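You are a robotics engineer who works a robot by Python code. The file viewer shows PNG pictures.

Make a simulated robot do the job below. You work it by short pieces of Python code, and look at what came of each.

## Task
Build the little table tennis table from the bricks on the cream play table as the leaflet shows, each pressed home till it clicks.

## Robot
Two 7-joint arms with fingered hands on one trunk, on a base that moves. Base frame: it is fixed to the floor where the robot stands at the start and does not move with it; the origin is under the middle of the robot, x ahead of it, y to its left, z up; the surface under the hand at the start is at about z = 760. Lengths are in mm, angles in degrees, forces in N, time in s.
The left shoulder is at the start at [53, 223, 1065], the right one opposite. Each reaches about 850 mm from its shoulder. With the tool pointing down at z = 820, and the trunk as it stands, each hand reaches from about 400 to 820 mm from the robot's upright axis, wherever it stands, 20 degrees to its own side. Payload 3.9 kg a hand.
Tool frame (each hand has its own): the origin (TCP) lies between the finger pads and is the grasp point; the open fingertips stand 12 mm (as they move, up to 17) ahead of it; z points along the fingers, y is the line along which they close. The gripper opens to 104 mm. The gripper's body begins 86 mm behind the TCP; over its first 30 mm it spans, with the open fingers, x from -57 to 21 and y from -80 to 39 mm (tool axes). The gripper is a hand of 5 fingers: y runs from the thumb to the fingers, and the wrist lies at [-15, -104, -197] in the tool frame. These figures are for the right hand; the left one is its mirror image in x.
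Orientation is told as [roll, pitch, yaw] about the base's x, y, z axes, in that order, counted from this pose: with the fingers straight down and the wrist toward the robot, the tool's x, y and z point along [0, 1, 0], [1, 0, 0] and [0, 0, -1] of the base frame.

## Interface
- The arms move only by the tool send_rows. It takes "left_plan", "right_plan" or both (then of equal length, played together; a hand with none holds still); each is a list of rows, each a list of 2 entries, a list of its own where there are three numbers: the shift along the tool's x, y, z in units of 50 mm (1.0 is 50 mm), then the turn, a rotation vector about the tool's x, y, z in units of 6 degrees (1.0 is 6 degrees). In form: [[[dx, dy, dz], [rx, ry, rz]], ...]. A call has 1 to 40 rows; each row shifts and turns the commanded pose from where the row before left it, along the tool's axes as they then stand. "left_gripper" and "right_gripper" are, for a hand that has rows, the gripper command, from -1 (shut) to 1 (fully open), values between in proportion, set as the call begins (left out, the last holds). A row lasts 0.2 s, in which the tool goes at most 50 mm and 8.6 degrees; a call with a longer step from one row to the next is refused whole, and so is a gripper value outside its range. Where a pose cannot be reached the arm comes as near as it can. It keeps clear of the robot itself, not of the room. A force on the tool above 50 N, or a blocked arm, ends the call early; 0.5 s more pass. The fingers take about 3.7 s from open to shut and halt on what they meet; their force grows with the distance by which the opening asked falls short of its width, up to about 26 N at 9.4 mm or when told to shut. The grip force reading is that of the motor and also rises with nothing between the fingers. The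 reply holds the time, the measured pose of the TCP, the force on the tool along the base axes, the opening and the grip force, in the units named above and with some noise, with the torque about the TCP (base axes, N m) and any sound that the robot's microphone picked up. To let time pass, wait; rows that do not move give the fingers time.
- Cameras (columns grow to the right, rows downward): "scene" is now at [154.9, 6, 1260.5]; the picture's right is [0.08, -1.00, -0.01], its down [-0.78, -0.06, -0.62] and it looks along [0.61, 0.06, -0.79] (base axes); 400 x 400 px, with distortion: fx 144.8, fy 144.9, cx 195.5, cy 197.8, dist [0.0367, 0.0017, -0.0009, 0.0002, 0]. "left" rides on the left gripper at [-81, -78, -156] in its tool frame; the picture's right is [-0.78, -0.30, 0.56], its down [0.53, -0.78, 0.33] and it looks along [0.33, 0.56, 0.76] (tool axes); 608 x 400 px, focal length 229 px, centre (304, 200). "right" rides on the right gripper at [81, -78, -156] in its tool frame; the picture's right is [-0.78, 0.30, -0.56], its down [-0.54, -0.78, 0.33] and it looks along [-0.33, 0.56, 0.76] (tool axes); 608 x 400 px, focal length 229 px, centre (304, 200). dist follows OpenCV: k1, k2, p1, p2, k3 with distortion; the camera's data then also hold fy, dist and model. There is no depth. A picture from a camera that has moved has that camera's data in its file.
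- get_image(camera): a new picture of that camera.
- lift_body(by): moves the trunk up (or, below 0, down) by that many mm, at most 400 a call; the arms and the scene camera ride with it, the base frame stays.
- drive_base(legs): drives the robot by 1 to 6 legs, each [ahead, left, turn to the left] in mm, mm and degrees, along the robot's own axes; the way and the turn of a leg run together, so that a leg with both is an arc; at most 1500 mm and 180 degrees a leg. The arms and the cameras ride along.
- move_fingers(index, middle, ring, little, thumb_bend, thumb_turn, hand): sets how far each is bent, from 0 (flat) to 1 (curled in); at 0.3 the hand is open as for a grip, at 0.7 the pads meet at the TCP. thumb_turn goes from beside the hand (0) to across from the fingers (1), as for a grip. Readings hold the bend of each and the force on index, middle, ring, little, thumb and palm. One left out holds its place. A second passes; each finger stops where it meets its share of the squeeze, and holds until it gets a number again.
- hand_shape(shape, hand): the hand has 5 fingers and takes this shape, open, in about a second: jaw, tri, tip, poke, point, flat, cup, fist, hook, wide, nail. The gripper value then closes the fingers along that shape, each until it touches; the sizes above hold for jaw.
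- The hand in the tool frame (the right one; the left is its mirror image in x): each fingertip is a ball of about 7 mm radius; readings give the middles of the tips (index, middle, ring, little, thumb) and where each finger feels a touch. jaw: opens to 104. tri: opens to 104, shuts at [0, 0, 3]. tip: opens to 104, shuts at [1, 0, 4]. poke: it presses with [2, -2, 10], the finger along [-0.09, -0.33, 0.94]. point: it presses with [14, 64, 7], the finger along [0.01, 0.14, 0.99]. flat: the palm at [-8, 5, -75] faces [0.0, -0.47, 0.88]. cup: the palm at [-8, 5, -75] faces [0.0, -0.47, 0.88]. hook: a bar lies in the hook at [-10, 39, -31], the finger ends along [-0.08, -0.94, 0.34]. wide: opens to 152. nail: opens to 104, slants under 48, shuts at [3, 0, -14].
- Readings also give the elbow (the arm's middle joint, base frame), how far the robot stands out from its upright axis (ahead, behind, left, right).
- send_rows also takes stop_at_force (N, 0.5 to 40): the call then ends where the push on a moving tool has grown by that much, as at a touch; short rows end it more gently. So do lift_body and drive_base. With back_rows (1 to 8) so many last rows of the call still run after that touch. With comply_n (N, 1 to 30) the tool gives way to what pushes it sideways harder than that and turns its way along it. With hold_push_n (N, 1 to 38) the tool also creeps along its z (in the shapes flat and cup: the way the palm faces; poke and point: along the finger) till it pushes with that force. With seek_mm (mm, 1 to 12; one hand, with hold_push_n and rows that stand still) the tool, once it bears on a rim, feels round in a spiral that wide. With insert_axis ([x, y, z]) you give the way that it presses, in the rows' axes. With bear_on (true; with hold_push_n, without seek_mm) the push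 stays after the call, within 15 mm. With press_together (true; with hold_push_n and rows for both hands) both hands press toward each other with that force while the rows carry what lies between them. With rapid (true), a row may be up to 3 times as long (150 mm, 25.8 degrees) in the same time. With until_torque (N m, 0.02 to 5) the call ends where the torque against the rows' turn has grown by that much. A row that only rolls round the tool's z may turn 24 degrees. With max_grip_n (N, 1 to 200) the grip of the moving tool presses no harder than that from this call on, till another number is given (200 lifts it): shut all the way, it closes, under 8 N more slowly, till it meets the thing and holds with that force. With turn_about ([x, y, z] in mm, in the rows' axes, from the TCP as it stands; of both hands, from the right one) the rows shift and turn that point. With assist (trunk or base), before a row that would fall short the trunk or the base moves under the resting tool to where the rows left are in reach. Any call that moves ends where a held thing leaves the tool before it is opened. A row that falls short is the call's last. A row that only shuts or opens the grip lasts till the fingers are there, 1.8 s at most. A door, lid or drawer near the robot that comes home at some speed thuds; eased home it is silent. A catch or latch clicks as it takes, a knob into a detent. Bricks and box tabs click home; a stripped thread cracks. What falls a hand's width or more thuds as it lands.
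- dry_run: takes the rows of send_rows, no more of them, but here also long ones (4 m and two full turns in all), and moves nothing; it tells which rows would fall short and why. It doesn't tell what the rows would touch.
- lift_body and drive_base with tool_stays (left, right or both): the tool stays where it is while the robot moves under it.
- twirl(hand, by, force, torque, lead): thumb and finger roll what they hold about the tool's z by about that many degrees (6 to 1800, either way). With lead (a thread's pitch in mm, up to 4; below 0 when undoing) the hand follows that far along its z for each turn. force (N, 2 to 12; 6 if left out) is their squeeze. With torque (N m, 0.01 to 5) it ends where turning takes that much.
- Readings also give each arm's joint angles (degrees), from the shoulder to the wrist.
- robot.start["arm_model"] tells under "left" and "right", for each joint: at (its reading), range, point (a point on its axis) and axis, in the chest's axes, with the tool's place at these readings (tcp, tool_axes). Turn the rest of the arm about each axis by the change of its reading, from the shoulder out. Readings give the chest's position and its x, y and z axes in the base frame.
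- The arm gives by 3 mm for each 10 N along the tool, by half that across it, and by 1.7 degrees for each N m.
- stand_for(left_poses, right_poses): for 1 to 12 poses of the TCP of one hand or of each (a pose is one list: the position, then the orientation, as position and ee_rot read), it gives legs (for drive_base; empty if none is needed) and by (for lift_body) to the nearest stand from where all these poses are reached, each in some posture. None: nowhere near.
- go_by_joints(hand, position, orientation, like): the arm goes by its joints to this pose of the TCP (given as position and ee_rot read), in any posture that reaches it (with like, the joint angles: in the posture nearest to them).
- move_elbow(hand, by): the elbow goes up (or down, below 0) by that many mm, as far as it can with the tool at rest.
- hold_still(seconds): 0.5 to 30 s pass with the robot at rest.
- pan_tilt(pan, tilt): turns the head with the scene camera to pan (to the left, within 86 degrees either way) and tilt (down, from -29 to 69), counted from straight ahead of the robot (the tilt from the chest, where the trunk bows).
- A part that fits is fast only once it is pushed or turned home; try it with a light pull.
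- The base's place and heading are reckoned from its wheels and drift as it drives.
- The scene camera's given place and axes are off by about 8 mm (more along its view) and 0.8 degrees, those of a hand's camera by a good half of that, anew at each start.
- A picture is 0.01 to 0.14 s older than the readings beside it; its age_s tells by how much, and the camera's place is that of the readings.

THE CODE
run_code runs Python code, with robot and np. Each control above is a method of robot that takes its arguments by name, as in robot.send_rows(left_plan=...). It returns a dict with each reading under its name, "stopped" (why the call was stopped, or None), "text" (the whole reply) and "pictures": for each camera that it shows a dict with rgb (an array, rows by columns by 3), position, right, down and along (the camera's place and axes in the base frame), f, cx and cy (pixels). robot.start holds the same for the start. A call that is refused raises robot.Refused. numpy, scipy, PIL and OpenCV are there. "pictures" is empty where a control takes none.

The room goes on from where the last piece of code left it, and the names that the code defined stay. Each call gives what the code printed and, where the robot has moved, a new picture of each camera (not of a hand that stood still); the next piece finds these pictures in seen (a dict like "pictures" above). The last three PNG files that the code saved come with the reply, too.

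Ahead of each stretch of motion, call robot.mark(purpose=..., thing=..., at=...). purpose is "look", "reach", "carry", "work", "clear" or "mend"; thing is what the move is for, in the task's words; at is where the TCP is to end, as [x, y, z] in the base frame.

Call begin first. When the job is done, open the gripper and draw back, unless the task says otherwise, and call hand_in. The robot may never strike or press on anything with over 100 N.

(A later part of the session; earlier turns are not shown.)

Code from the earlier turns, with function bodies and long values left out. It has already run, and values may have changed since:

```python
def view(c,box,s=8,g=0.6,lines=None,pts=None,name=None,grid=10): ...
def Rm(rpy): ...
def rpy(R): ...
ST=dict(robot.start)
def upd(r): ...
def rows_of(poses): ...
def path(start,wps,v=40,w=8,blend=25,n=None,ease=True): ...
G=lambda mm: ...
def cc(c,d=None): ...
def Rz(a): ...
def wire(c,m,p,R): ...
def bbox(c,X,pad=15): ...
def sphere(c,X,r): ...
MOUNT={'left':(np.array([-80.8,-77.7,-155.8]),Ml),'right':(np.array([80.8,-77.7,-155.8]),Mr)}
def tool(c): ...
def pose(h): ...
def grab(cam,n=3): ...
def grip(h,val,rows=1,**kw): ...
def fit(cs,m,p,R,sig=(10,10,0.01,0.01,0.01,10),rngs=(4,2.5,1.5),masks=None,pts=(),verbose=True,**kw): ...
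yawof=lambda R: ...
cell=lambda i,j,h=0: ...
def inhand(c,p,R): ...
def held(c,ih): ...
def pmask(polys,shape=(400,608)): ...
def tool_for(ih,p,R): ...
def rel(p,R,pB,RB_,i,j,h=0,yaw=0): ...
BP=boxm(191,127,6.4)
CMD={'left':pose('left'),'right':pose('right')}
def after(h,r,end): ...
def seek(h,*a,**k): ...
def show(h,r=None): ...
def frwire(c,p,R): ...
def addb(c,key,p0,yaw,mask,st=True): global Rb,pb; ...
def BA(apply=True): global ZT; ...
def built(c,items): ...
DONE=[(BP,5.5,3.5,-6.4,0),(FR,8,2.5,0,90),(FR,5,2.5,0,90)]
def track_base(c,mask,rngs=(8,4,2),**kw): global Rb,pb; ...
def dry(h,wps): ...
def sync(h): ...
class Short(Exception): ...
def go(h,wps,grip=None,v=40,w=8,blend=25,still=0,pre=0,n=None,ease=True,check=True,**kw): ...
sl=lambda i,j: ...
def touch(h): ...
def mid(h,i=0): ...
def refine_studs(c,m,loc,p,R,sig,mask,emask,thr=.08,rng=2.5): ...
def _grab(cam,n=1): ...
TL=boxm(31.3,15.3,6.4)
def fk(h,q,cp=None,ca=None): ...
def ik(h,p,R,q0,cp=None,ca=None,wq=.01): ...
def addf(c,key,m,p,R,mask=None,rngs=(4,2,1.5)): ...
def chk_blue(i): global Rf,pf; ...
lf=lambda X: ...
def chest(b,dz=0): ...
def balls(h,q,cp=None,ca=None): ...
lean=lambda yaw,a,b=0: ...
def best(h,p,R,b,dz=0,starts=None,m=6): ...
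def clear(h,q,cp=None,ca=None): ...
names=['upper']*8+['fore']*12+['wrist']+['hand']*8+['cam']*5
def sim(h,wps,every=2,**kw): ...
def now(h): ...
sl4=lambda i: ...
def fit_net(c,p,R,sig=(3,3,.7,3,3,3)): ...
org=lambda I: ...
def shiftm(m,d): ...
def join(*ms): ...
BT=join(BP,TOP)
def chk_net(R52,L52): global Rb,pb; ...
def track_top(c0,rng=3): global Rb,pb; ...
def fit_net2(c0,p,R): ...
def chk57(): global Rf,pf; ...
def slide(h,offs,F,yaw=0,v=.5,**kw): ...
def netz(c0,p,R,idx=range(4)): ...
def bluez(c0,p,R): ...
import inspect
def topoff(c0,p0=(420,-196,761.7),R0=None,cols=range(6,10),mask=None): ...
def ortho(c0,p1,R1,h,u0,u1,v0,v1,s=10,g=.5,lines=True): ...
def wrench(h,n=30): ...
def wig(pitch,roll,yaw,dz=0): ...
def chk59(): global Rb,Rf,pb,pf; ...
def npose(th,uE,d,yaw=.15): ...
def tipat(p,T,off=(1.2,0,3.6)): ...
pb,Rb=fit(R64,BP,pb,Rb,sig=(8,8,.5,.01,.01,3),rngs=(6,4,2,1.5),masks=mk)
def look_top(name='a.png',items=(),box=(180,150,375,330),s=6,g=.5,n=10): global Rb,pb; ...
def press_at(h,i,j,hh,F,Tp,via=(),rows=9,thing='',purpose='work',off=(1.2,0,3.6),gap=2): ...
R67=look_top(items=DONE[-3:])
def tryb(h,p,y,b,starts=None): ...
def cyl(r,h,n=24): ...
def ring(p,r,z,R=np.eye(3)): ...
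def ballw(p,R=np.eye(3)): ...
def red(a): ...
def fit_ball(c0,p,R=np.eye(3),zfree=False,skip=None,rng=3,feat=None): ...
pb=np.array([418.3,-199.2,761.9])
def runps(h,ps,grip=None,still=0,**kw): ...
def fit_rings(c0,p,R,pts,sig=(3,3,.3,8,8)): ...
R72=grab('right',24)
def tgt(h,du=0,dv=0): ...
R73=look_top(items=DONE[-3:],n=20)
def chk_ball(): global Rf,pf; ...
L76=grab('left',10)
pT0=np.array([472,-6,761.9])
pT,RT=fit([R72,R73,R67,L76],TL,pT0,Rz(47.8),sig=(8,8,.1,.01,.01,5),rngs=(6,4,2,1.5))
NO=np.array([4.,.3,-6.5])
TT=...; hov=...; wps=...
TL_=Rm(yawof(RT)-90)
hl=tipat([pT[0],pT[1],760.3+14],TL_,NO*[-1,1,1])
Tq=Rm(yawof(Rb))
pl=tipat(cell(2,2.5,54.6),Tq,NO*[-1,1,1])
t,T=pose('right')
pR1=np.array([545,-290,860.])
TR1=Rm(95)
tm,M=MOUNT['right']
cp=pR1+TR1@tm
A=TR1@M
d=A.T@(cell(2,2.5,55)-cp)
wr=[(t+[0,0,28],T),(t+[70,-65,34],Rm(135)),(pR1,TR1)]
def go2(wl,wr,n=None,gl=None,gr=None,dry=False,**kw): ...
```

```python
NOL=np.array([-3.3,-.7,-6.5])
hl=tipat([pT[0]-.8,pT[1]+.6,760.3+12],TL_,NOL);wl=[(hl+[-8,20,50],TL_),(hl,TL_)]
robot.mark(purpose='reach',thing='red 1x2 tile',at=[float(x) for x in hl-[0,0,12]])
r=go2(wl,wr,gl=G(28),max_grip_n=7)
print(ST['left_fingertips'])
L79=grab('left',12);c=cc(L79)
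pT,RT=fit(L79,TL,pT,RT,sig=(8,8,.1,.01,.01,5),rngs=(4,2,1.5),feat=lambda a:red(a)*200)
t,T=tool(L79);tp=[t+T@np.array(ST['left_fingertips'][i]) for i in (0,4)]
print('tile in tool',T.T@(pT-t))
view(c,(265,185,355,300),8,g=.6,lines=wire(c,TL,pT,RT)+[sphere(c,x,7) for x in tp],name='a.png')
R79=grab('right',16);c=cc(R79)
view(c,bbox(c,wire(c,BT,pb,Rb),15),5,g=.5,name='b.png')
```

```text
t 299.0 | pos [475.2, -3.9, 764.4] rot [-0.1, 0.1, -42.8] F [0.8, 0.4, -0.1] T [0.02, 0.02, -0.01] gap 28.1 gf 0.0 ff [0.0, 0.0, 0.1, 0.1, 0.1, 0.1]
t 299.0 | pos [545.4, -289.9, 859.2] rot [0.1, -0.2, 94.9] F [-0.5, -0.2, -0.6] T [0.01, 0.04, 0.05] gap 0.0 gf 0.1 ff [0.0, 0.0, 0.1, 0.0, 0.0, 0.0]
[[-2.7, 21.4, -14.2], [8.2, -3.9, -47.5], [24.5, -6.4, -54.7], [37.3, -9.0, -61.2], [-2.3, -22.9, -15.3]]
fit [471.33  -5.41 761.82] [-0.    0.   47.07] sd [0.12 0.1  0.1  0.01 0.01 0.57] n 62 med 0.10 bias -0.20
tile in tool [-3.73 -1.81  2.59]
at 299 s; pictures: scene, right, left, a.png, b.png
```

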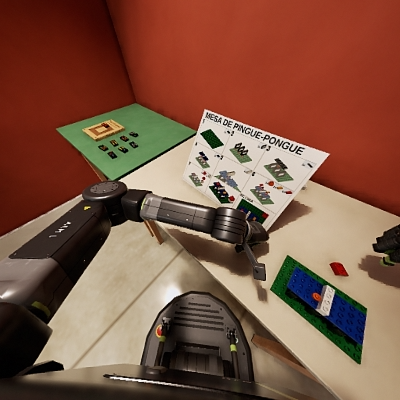

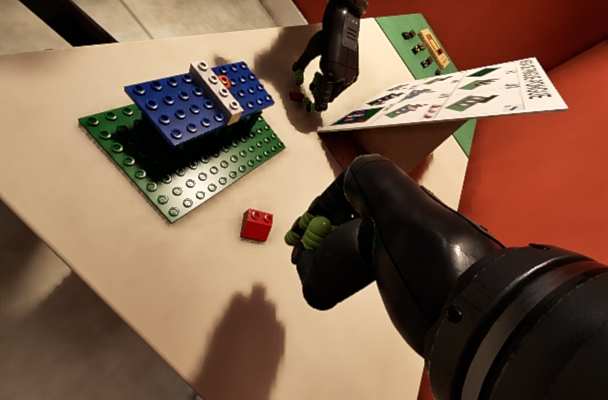

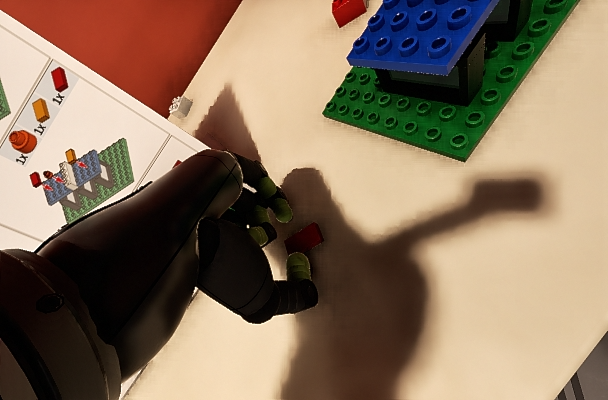

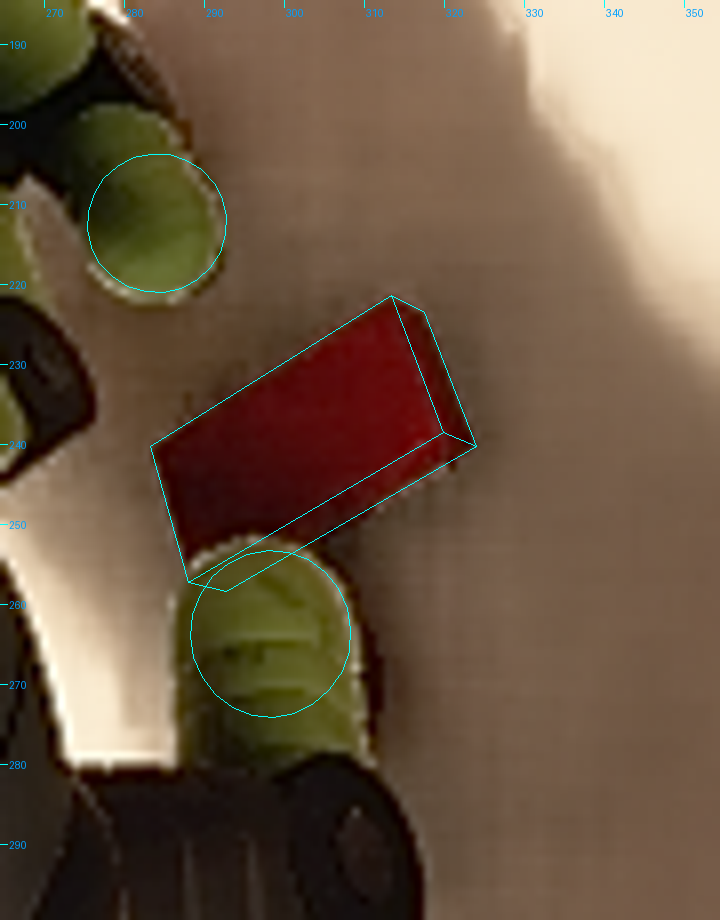

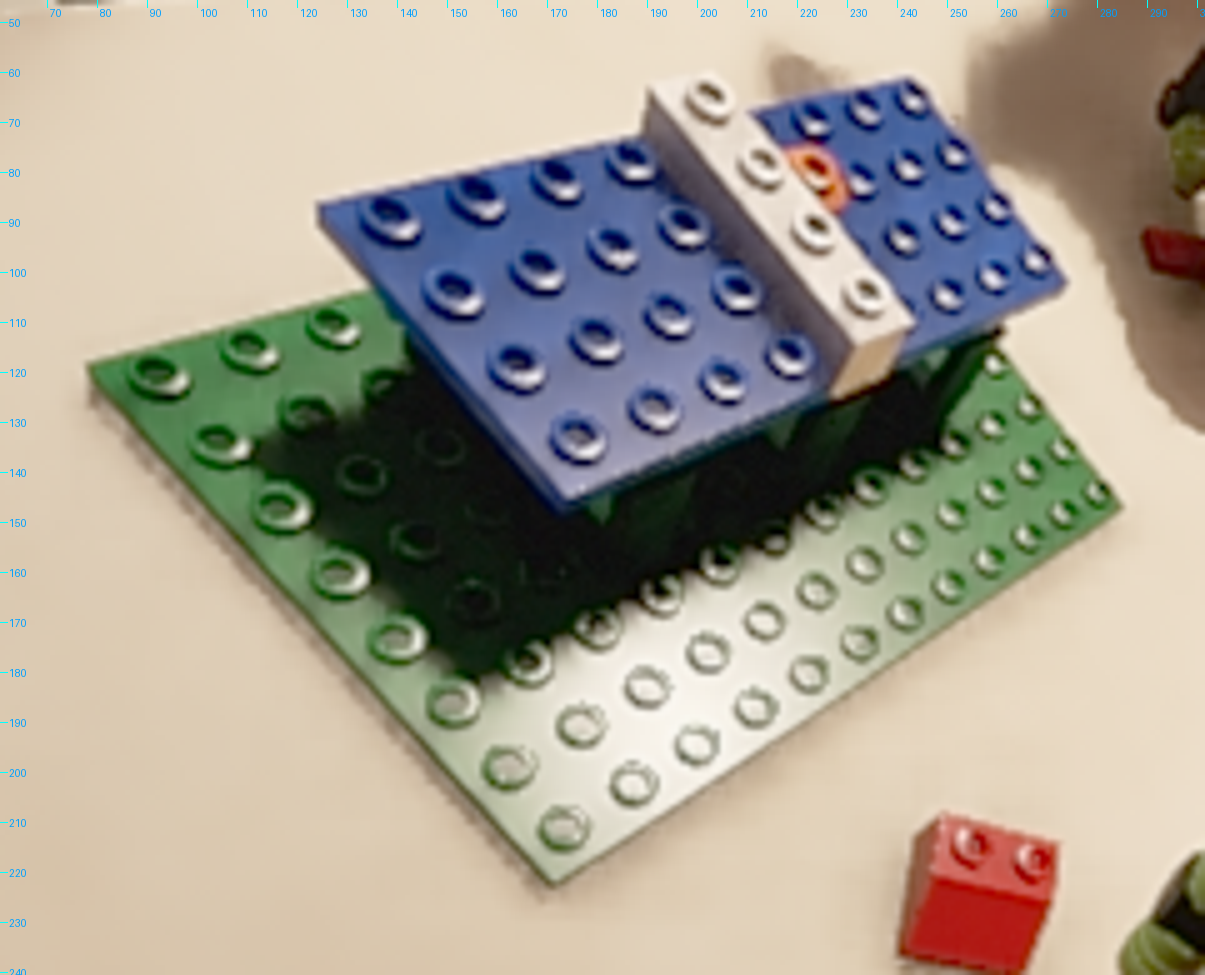

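```python
def nail_pick(h,F=7):
    t,T=pose(h);ax=(T.T@[0,0,-1]).tolist()
    sync(h);tc,Tc=CMD[h]
    r=go(h,[(np.r_[tc[:2],755.5],Tc)],v=5,ease=False,still=4,hold_push_n=4,insert_axis=ax);CMD[h]=pose(h)
    if r[h+'_ft_force'][2]<2: r=seek(h,4,0,4)
    if r[h+'_ft_force'][2]>2 and r[h+'_position'][2]<757:
        r=grip(h,-1,rows=4,max_grip_n=F,hold_push_n=3,insert_axis=ax);CMD[h]=pose(h)
    print(ST.get(h+'_touch'));return r
r=nail_pick('left')
L80=grab('left',12);c=cc(L80)
t,T=tool(L80);tp=[t+T@np.array(ST['left_fingertips'][i]) for i in (0,4)]
print('tile in tool',T.T@(pT-t))
view(c,(265,185,355,300),8,g=.5,lines=wire(c,TL,pT,RT),name='a.png')
```

```text
t 300.9 | pos [476.6, -5.2, 752.2] rot [-0.2, -0.2, -42.7] F [-0.8, 1.7, 6.1] T [-0.05, -0.02, -0.01] gap 26.9 gf 0.1 ff [4.8, 0.1, 0.0, 0.1, 1.1, 0.0]
   err [ 0.72 -0.94  2.34]
t 303.1 | pos [476.3, -4.8, 752.6] rot [-0.1, 0.1, -42.8] F [0.5, 0.1, 3.3] T [0.0, 0.0, -0.05] gap 11.1 gf 6.7 ff [8.7, 0.0, 0.0, 0.0, 7.0, 0.0]
   tips [[-3.8, 11.6, -14.0], [8.0, -5.0, -56.4], [-2.7, -15.6, -15.9]]
[[-0.8, 7.9, -9.0], None, None, None, [-1.1, -9.1, -11.3]]
tile in tool [-3.84 -3.24 -9.21]
at 303 s; pictures: scene, left, a.png
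```

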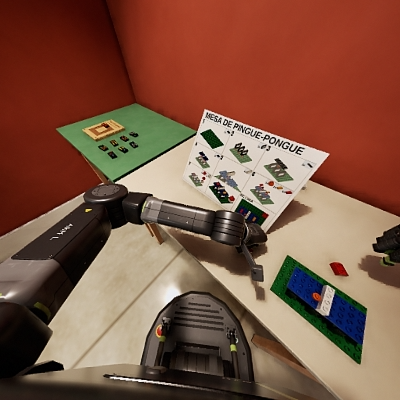

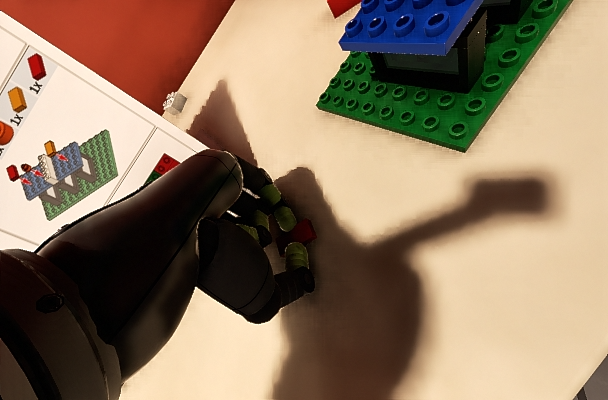

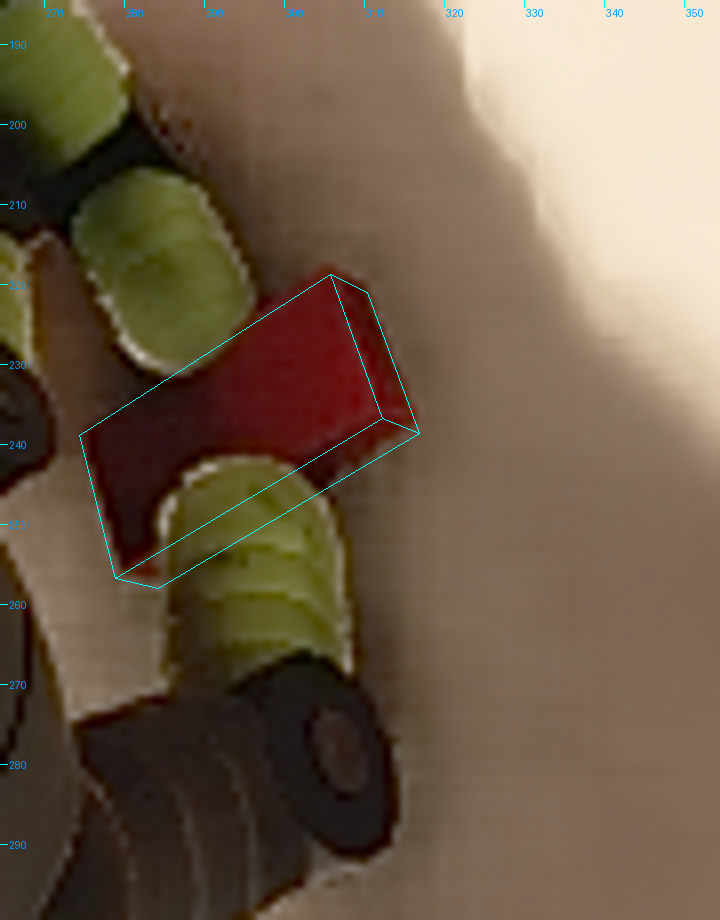

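```python
pbR,RbR=pb.copy(),Rb.copy()
pb,Rb=fit(L80,BT,pb+[-2.5,.7,0],Rb,sig=(8,8,.5,.01,.01,3),rngs=(4,2,1.5))
t,T=pose('left')
ihT=(np.array([-3.7,-2.2,-8.3]),T.T@RT)
def tgtT(h,du=0,dv=0,i=2): return tool_for(ihT,cell(i,2.5,51.2+h)+Rb@[du,dv,0],Rb@Rz(90))
p1,T1=tgtT(15);print(p1,rpy(T1))
robot.mark(purpose='carry',thing='red 1x2 tile',at=[float(x) for x in tgtT(3.4)[0]])
sync('left')
ps=path(CMD['left'],[(t+[0,0,14],T)],v=8,ease=False);ps+=path(ps[-1],[(t+[-10,-15,88],Rm(-55)),(p1+[0,0,18],T1),(p1,T1)],v=28,blend=35)[1:]
r=runps('left',ps)
print(ST['left_fingertips'],ST.get('left_touch'))
L81=grab('left',16);c=cc(L81);R81=grab('right',16)
pf,Rf=held(L81,ihT)
view(c,(240,160,420,320),6,g=.5,lines=wire(c,TL,pf,Rf)+built(c,DONE[-4:-1])+wire(c,BP,pb,Rb),name='a.png')
view(R81,(180,20,290,130),9,g=.5,name='b.png')
```

```text
fit [ 418.69 -197.84  760.04] [   0.      0.01 -105.85] sd [0.05 0.14 0.11 0.01 0.01 0.04] n 420 med 0.08 bias -0.02
[ 421.54 -142.71  824.33] [  -0.1     0.11 -105.72]
t 306.2 | pos [419.9, -141.0, 824.6] rot [-0.2, 0.2, -105.8] F [0.7, 0.7, 0.8] T [0.0, -0.01, 0.0] gap 10.9 gf 6.7 ff [6.3, 0.0, 0.0, 0.1, 6.5, 0.1]
   err [-1.64  1.71  0.27]
[[-3.8, 11.6, -14.0], [7.8, -2.0, -60.0], [24.8, -4.0, -65.1], [37.3, -4.9, -71.4], [-2.7, -15.6, -15.9]] [[-0.2, 6.7, -9.2], None, None, None, [-1.3, -8.6, -10.0]]
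at 306 s; pictures: scene, left, a.png, b.png
```

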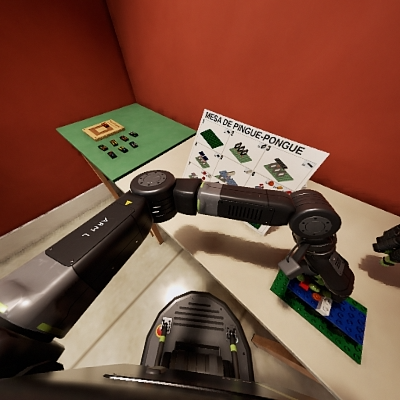

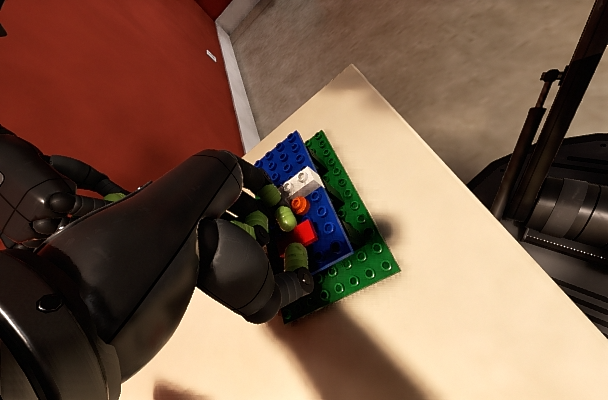

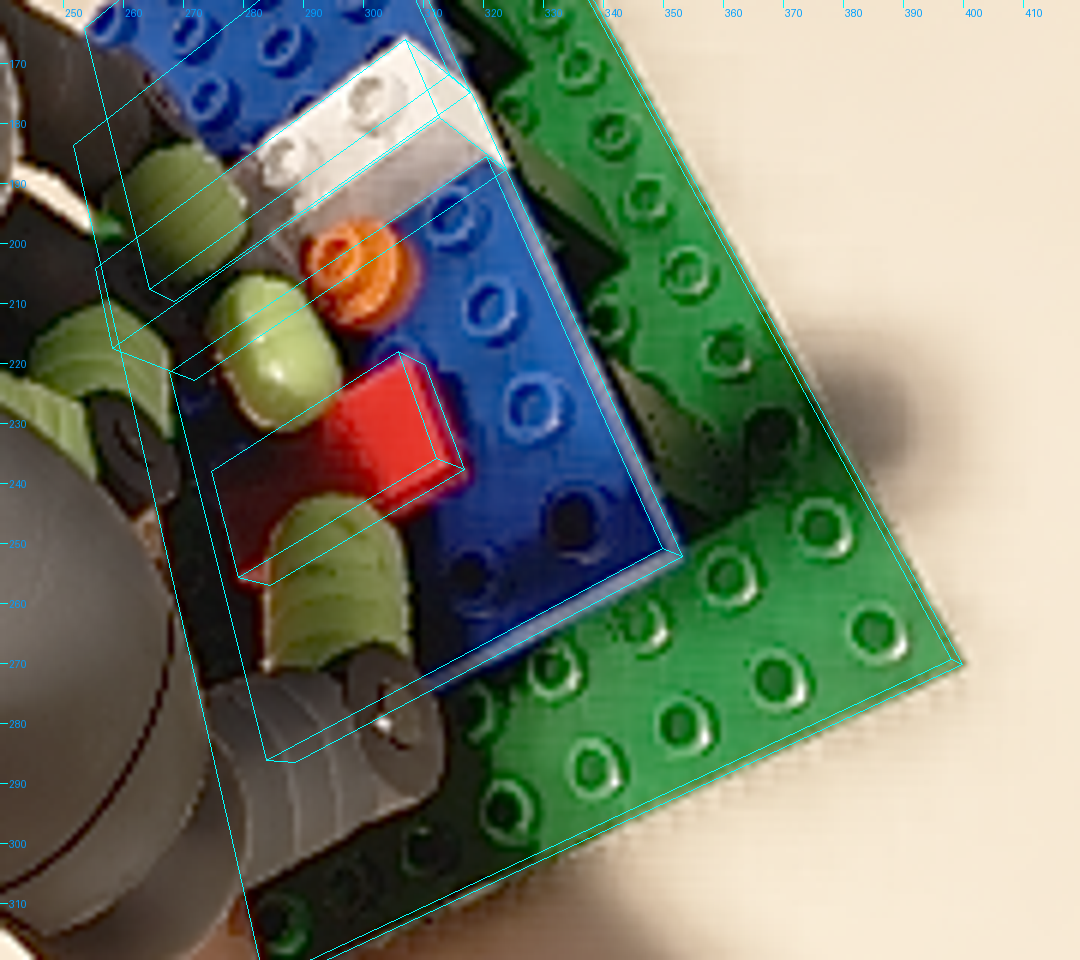

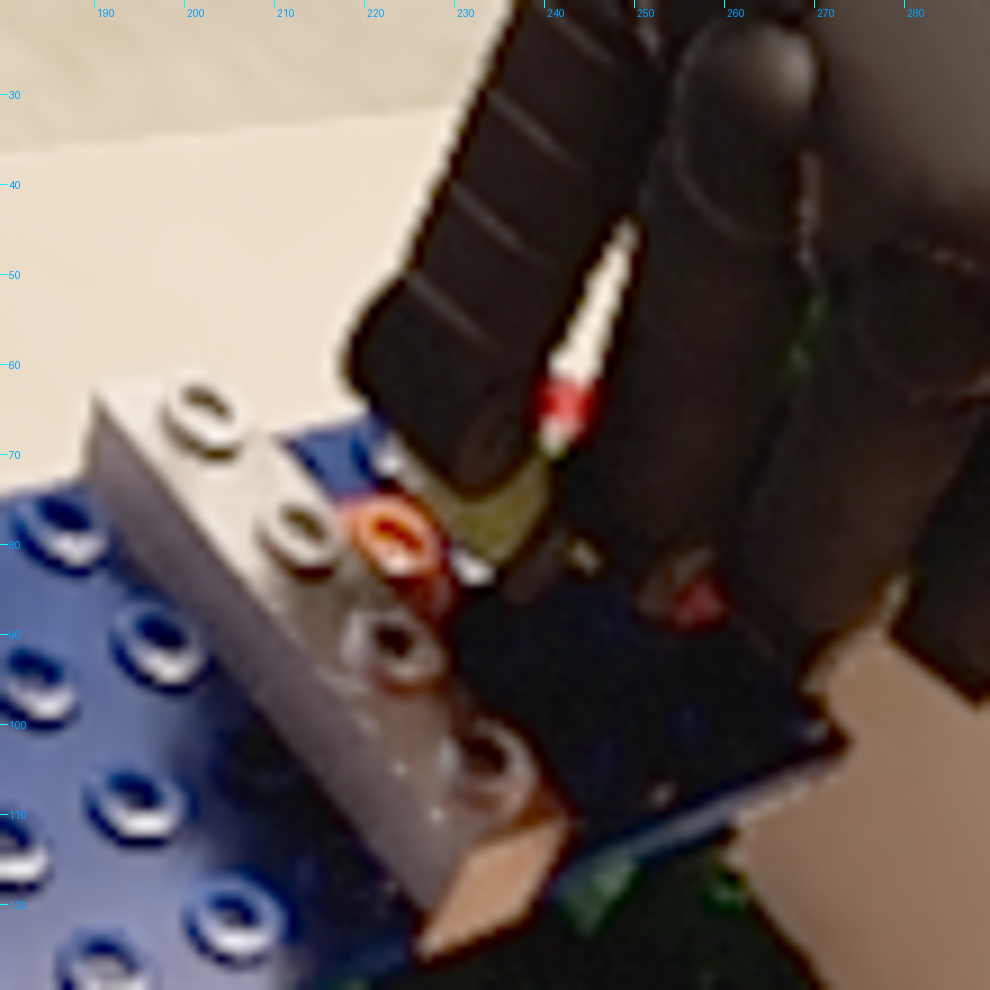

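```python
mkL=pmask([[(0,100),(250,150),(285,180),(312,215),(322,240),(318,300),(290,335),(0,400)]])
mkT=pmask([[(272,212),(284,203),(297,218),(297,228),(285,234),(276,228)],[(282,243),(290,239),(303,240),(310,250),(310,275),(282,275)]])
def chk_tileL(sig=(3,3,.4,8,8,4)):
    global pb,Rb,pf,Rf
    c0=grab('left',16);c=cc(c0)
    pb,Rb=fit(c0,BT,pb,Rb,sig=(8,8,1.5,.01,.01,3),rngs=(4,2,1.5),masks=mkL)
    pf,Rf=fit(c0,TL,*held(c0,ihT),sig=sig,rngs=(3,2,1.5),masks=mkT,feat=lambda a:np.sqrt(np.clip(a[...,0],0,255)*255))
    rel(pf,Rf,pb,Rb,2,2.5,51.2,yaw=90);print(inhand(c0,pf,Rf)[0])
    view(c,(255,185,365,290),9,g=.5,lines=wire(c,TL,pf,Rf)+built(c,DONE[-4:-2]),pts=fit.eps[0][1],name='a.png')
    ortho(c0,pb,Rb,57.6+3.4+6.4,-90,-10,-55,25,11,.5).save('b.png');return c0
L81=chk_tileL()
```

```text
fit [ 419.15 -198.05  758.94] [   0.      0.01 -105.64] sd [0.19 0.28 0.43 0.01 0.01 0.05] n 342 med 0.17 bias 0.52
fit [ 416.9  -137.26  832.98] [ -0.59  -1.16 -16.97] sd [0.21 0.45 0.39 3.5  1.62 1.33] n 40 med 0.14 bias 0.38
rel (u,v,h) [-1.95 -2.55 16.44] ang [ 1.16 -0.6  -1.34]
[-3.94 -2.81 -8.36]
at 306 s; pictures: a.png, b.png
```

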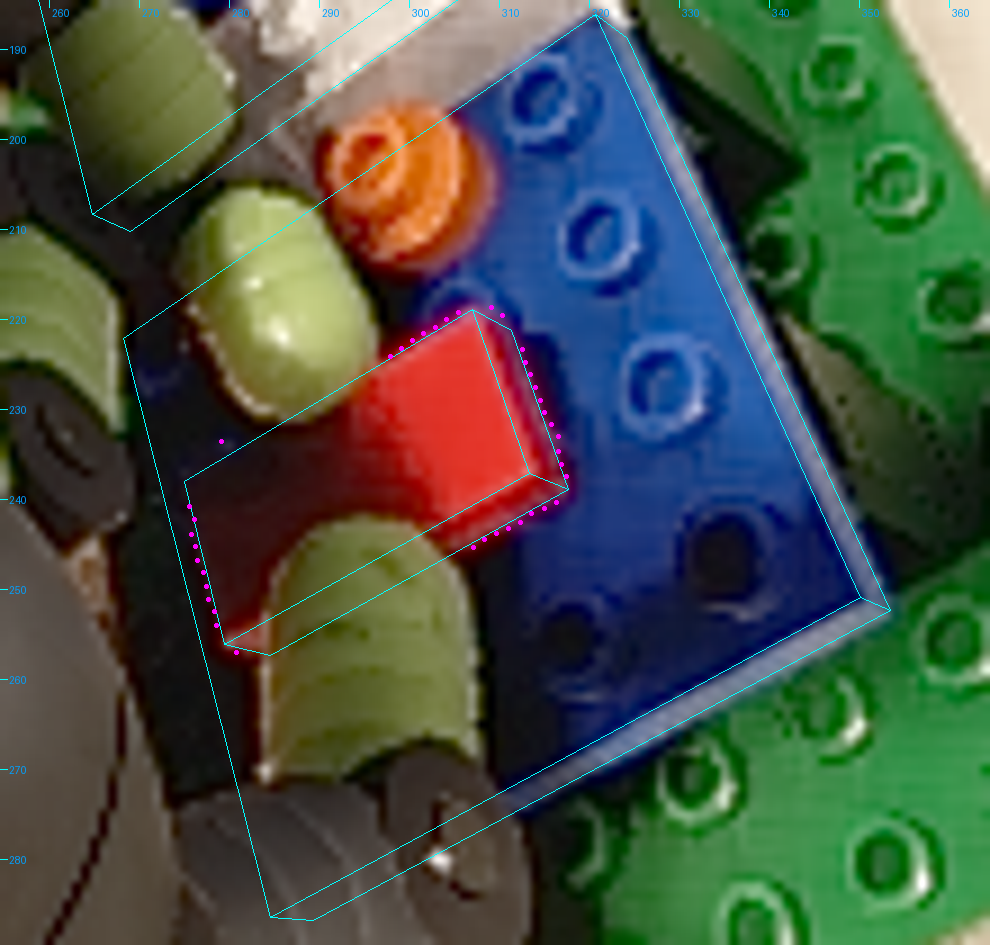

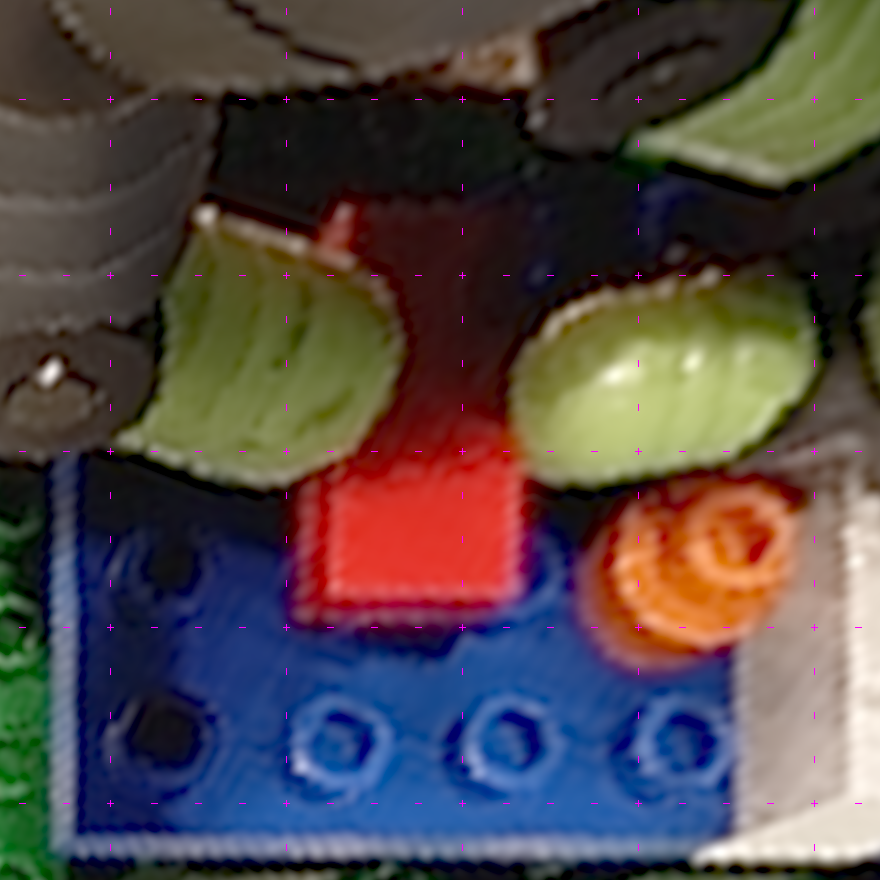

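```python
ihT=(np.array([-3.45,-2.3,-7.3]),tool(L81)[1].T@Rb@Rz(89.2))
r=go('left',[tgtT(7,.2,.3),tgtT(2.5,.2,.3)],v=4,blend=1,ease=False,stop_at_force=1.5)
print(ST['left_fingertips'],ST.get('left_touch'))
L82=chk_tileL();R82=grab('right',12);view(R82,(180,20,290,130),9,g=.5,name='c.png')
```

```text
t 307.7 | pos [421.8, -142.7, 816.2] rot [-0.3, 0.1, -105.2] F [-1.0, 0.3, 0.7] T [-0.01, 0.01, 0.0] gap 10.9 gf 7.0 ff [6.9, 0.0, 0.1, 0.0, 6.8, 0.1]
   >> stopped in row 4 (left hand): the force on the tool changed by as much as was asked; the commanded pose now lies on the row's line, as far along as the tool got
   err [-0.18  0.38  0.46]
[[-3.8, 11.6, -14.0], [7.8, -2.0, -60.0], [24.8, -4.0, -65.1], [37.3, -4.9, -71.4], [-2.1, -15.1, -15.0]] [[0.3, 6.9, -9.5], None, None, None, [-1.1, -9.2, -10.3]]
fit [ 419.9 -197.9  759.6] [   0.01    0.01 -105.56] sd [0.19 0.27 0.39 0.01 0.01 0.05] n 342 med 0.17 bias 0.67
fit [ 419.21 -139.86  823.6 ] [  0.62   0.63 -14.86] sd [0.2  0.31 0.39 2.42 1.43 0.81] n 42 med 0.08 bias 0.44
rel (u,v,h) [ 0.27 -0.24  6.39] ang [-0.64  0.62  0.69]
[-3.29 -2.08 -7.37]
at 308 s; pictures: scene, left, a.png, b.png, c.png
```

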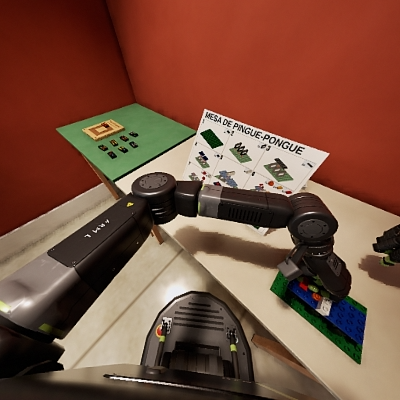

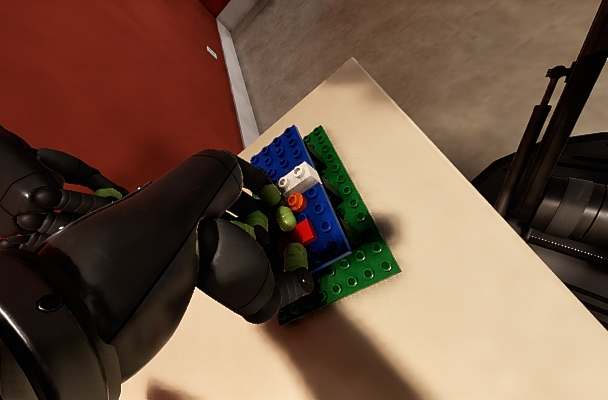

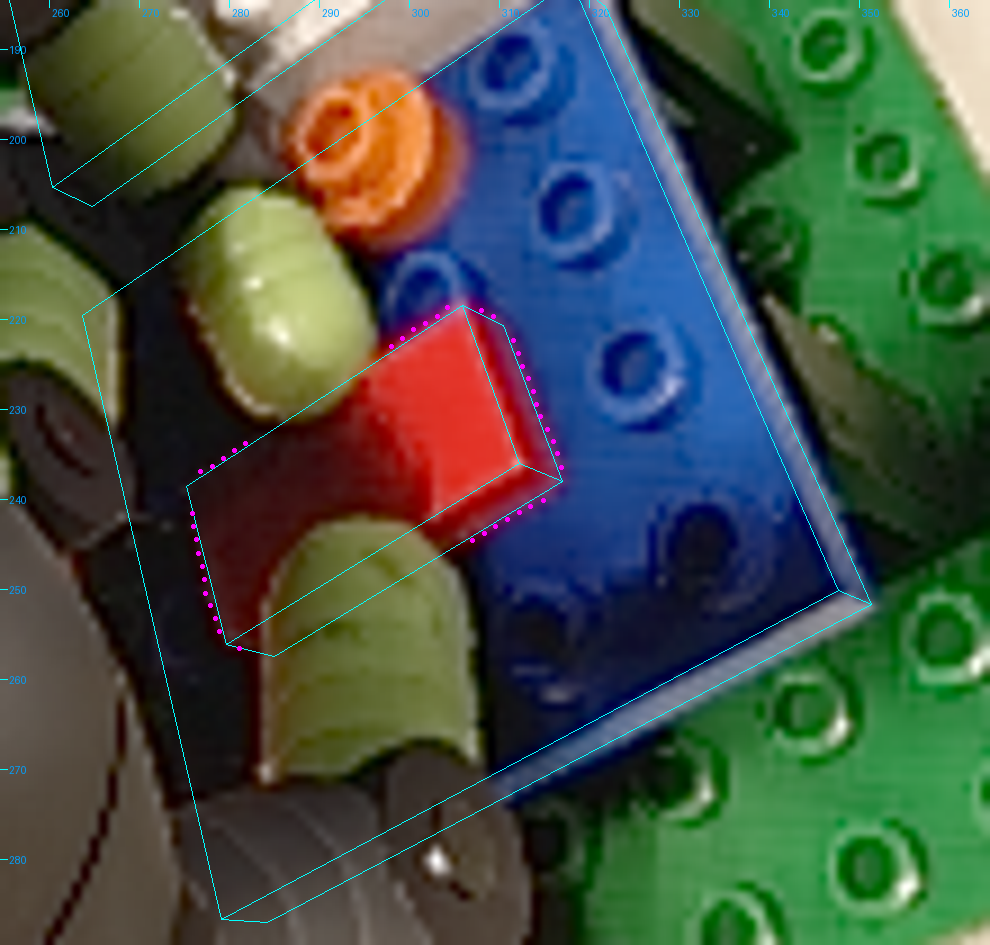

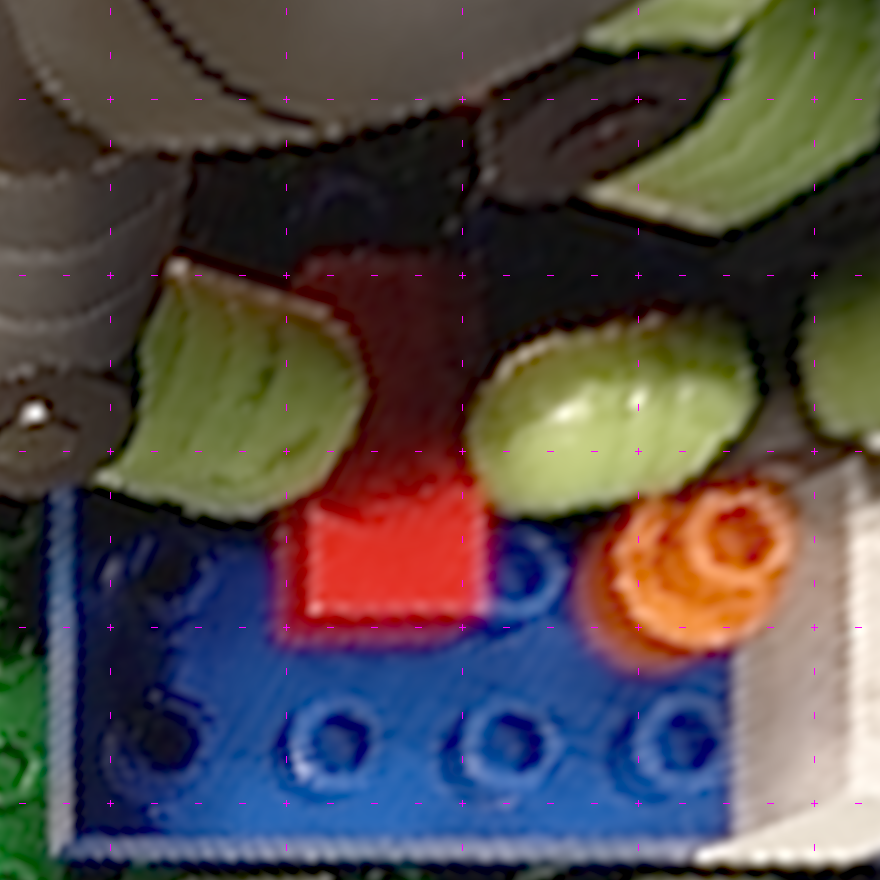

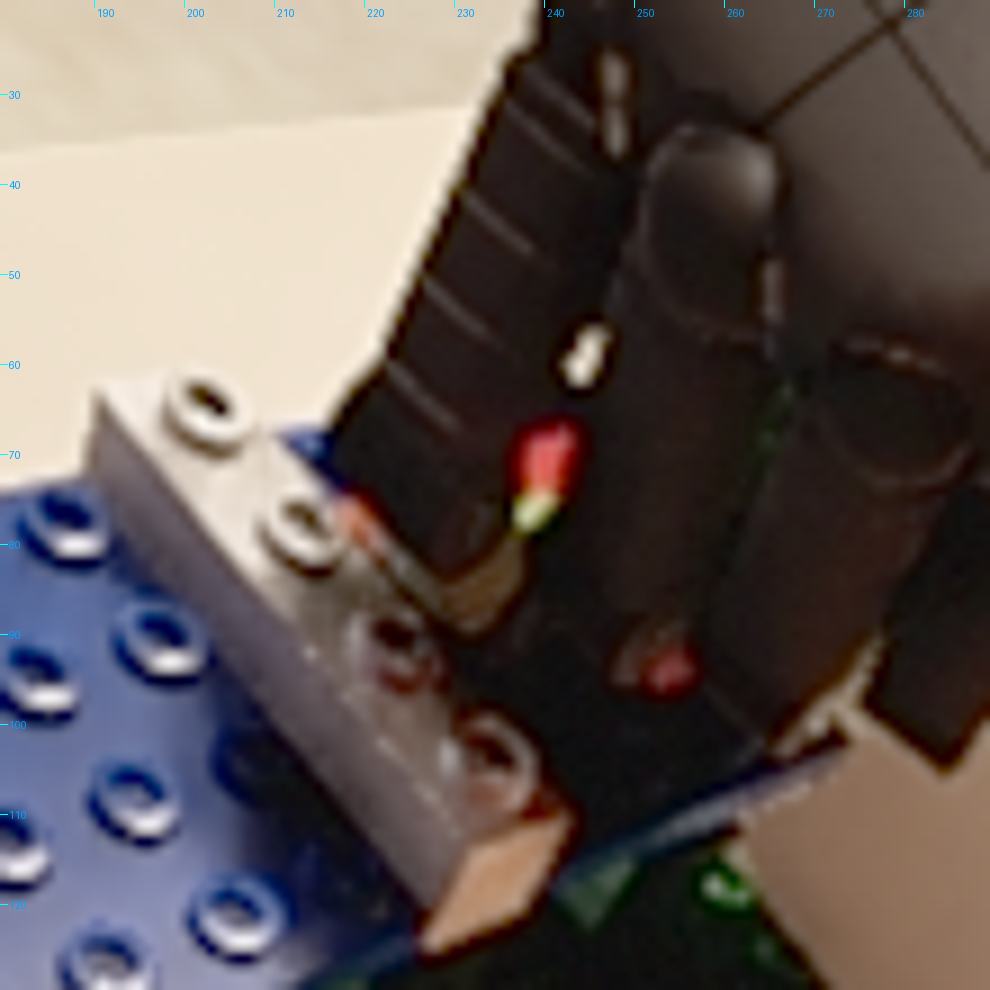

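```python
r=slide('left',[(-.4,-.2,-1)],3,yaw=-.3,v=2,still=3);CMD['left']=pose('left')
print(ST['left_fingertips'],ST.get('left_touch'))
L83=chk_tileL()
```

```text
t 308.7 | pos [421.7, -142.8, 815.7] rot [-0.2, 0.1, -105.1] F [0.6, -0.8, 2.7] T [-0.01, 0.01, 0.0] gap 10.7 gf 7.6 ff [8.3, 0.0, 0.0, 0.0, 7.5, 0.1]
   err [-0.05  0.31  2.02]
[[-3.8, 11.6, -14.0], [7.8, -2.0, -60.0], [24.8, -4.0, -65.1], [37.3, -4.9, -71.4], [-1.8, -14.7, -15.3]] [[-0.3, 6.5, -8.9], None, None, None, [-0.6, -8.6, -10.0]]
fit [ 419.91 -197.66  759.81] [   0.01    0.   -105.49] sd [0.19 0.27 0.39 0.01 0.01 0.05] n 350 med 0.16 bias 0.52
fit [ 419.1  -140.13  823.1 ] [  2.     1.22 -14.86] sd [0.2  0.31 0.39 2.31 1.39 0.79] n 42 med 0.09 bias 0.46
rel (u,v,h) [ 0.77 -0.14  5.69] ang [-1.23  2.    0.59]
[-3.23 -1.91 -7.39]
at 309 s; pictures: scene, a.png, b.png
```

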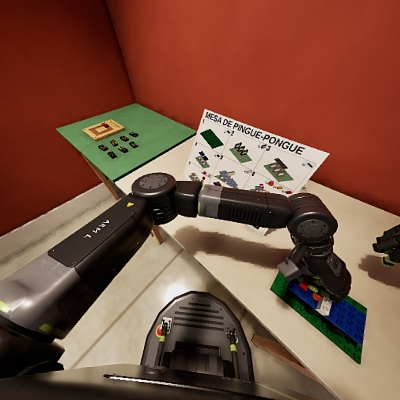

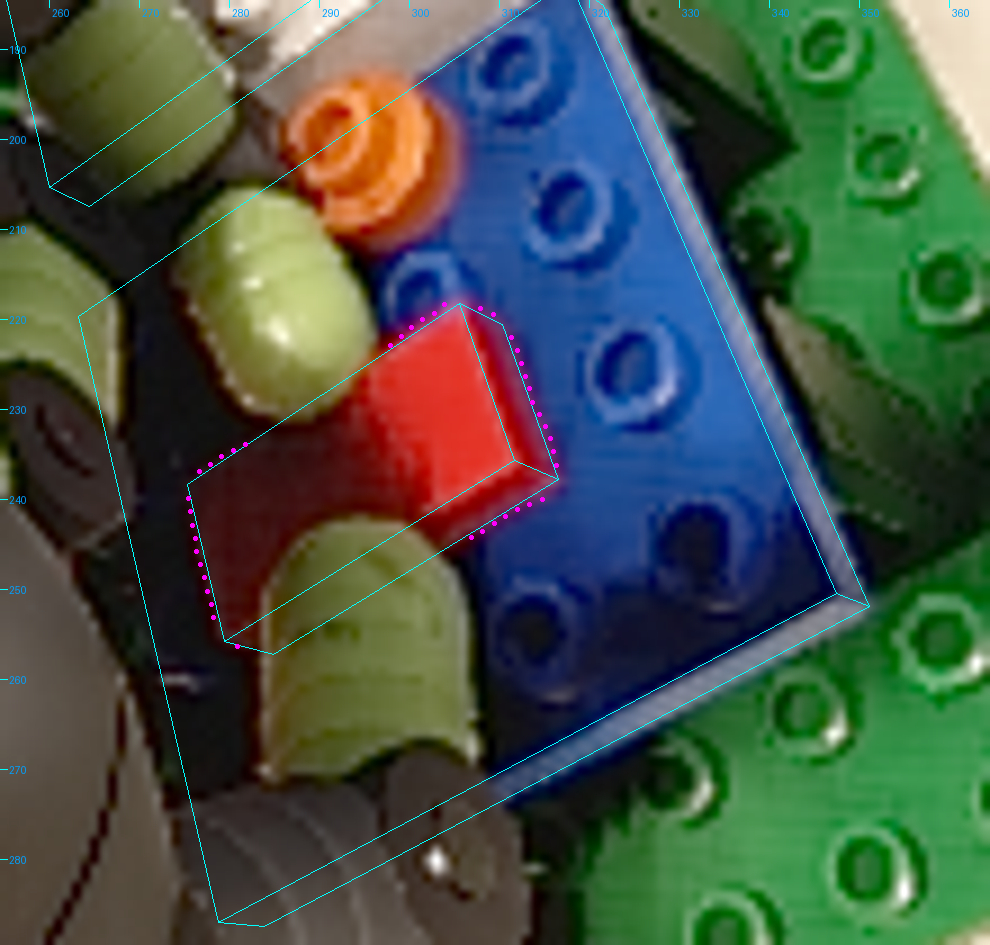

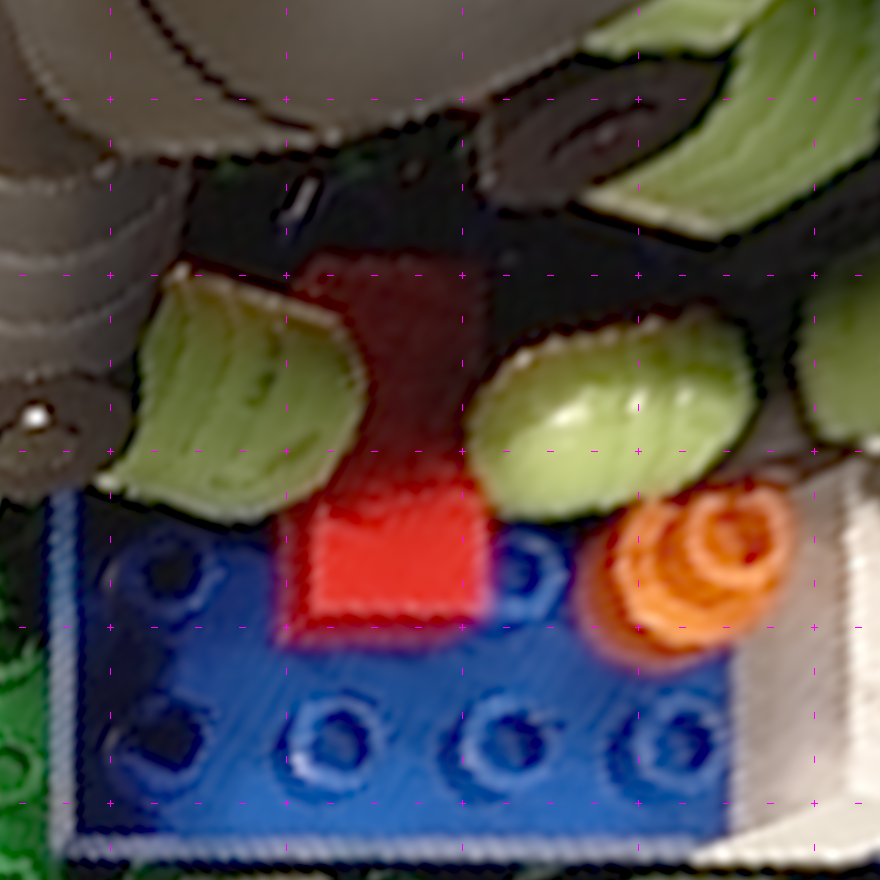

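```python
ihT=(np.array([-2.2,-.85,-5.2]),tool(L83)[1].T@Rb@Rz(90.5))
r=go('left',[tgtT(4.8,.6,.4),tgtT(4.5,0,0),tgtT(2.6,0,0)],v=2,blend=.1,ease=False,stop_at_force=1.5)
print(ST['left_fingertips'],ST.get('left_touch'))
L84=chk_tileL()
```

```text
t 310.3 | pos [421.9, -141.3, 816.4] rot [-0.3, 0.2, -105.7] F [0.5, -0.1, 1.2] T [-0.01, 0.01, 0.03] gap 10.8 gf 6.6 ff [6.6, 0.0, 0.1, 0.0, 6.5, 0.0]
   >> stopped in row 4 (left hand): the force on the tool changed by as much as was asked; the commanded pose now lies on the row's line, as far along as the tool got
   err [ 0.86 -0.85  0.46]
[[-3.8, 11.6, -14.0], [7.8, -2.0, -60.0], [24.8, -4.0, -65.1], [37.3, -4.9, -71.4], [-2.5, -15.2, -15.0]] [[0.0, 6.7, -9.1], None, None, None, [-0.8, -9.0, -10.4]]
fit [ 419.95 -198.76  759.31] [   0.01    0.   -105.56] sd [0.19 0.28 0.4  0.01 0.01 0.05] n 340 med 0.17 bias 0.56
fit [ 420.21 -139.52  821.71] [  0.93  -2.67 -14.94] sd [0.2  0.32 0.39 2.9  1.73 0.88] n 43 med 0.10 bias 0.55
rel (u,v,h) [-1.14  0.38  4.8 ] ang [2.65 0.93 0.67]
[-2.14 -1.28 -5.3 ]
at 310 s; pictures: scene, a.png, b.png
```

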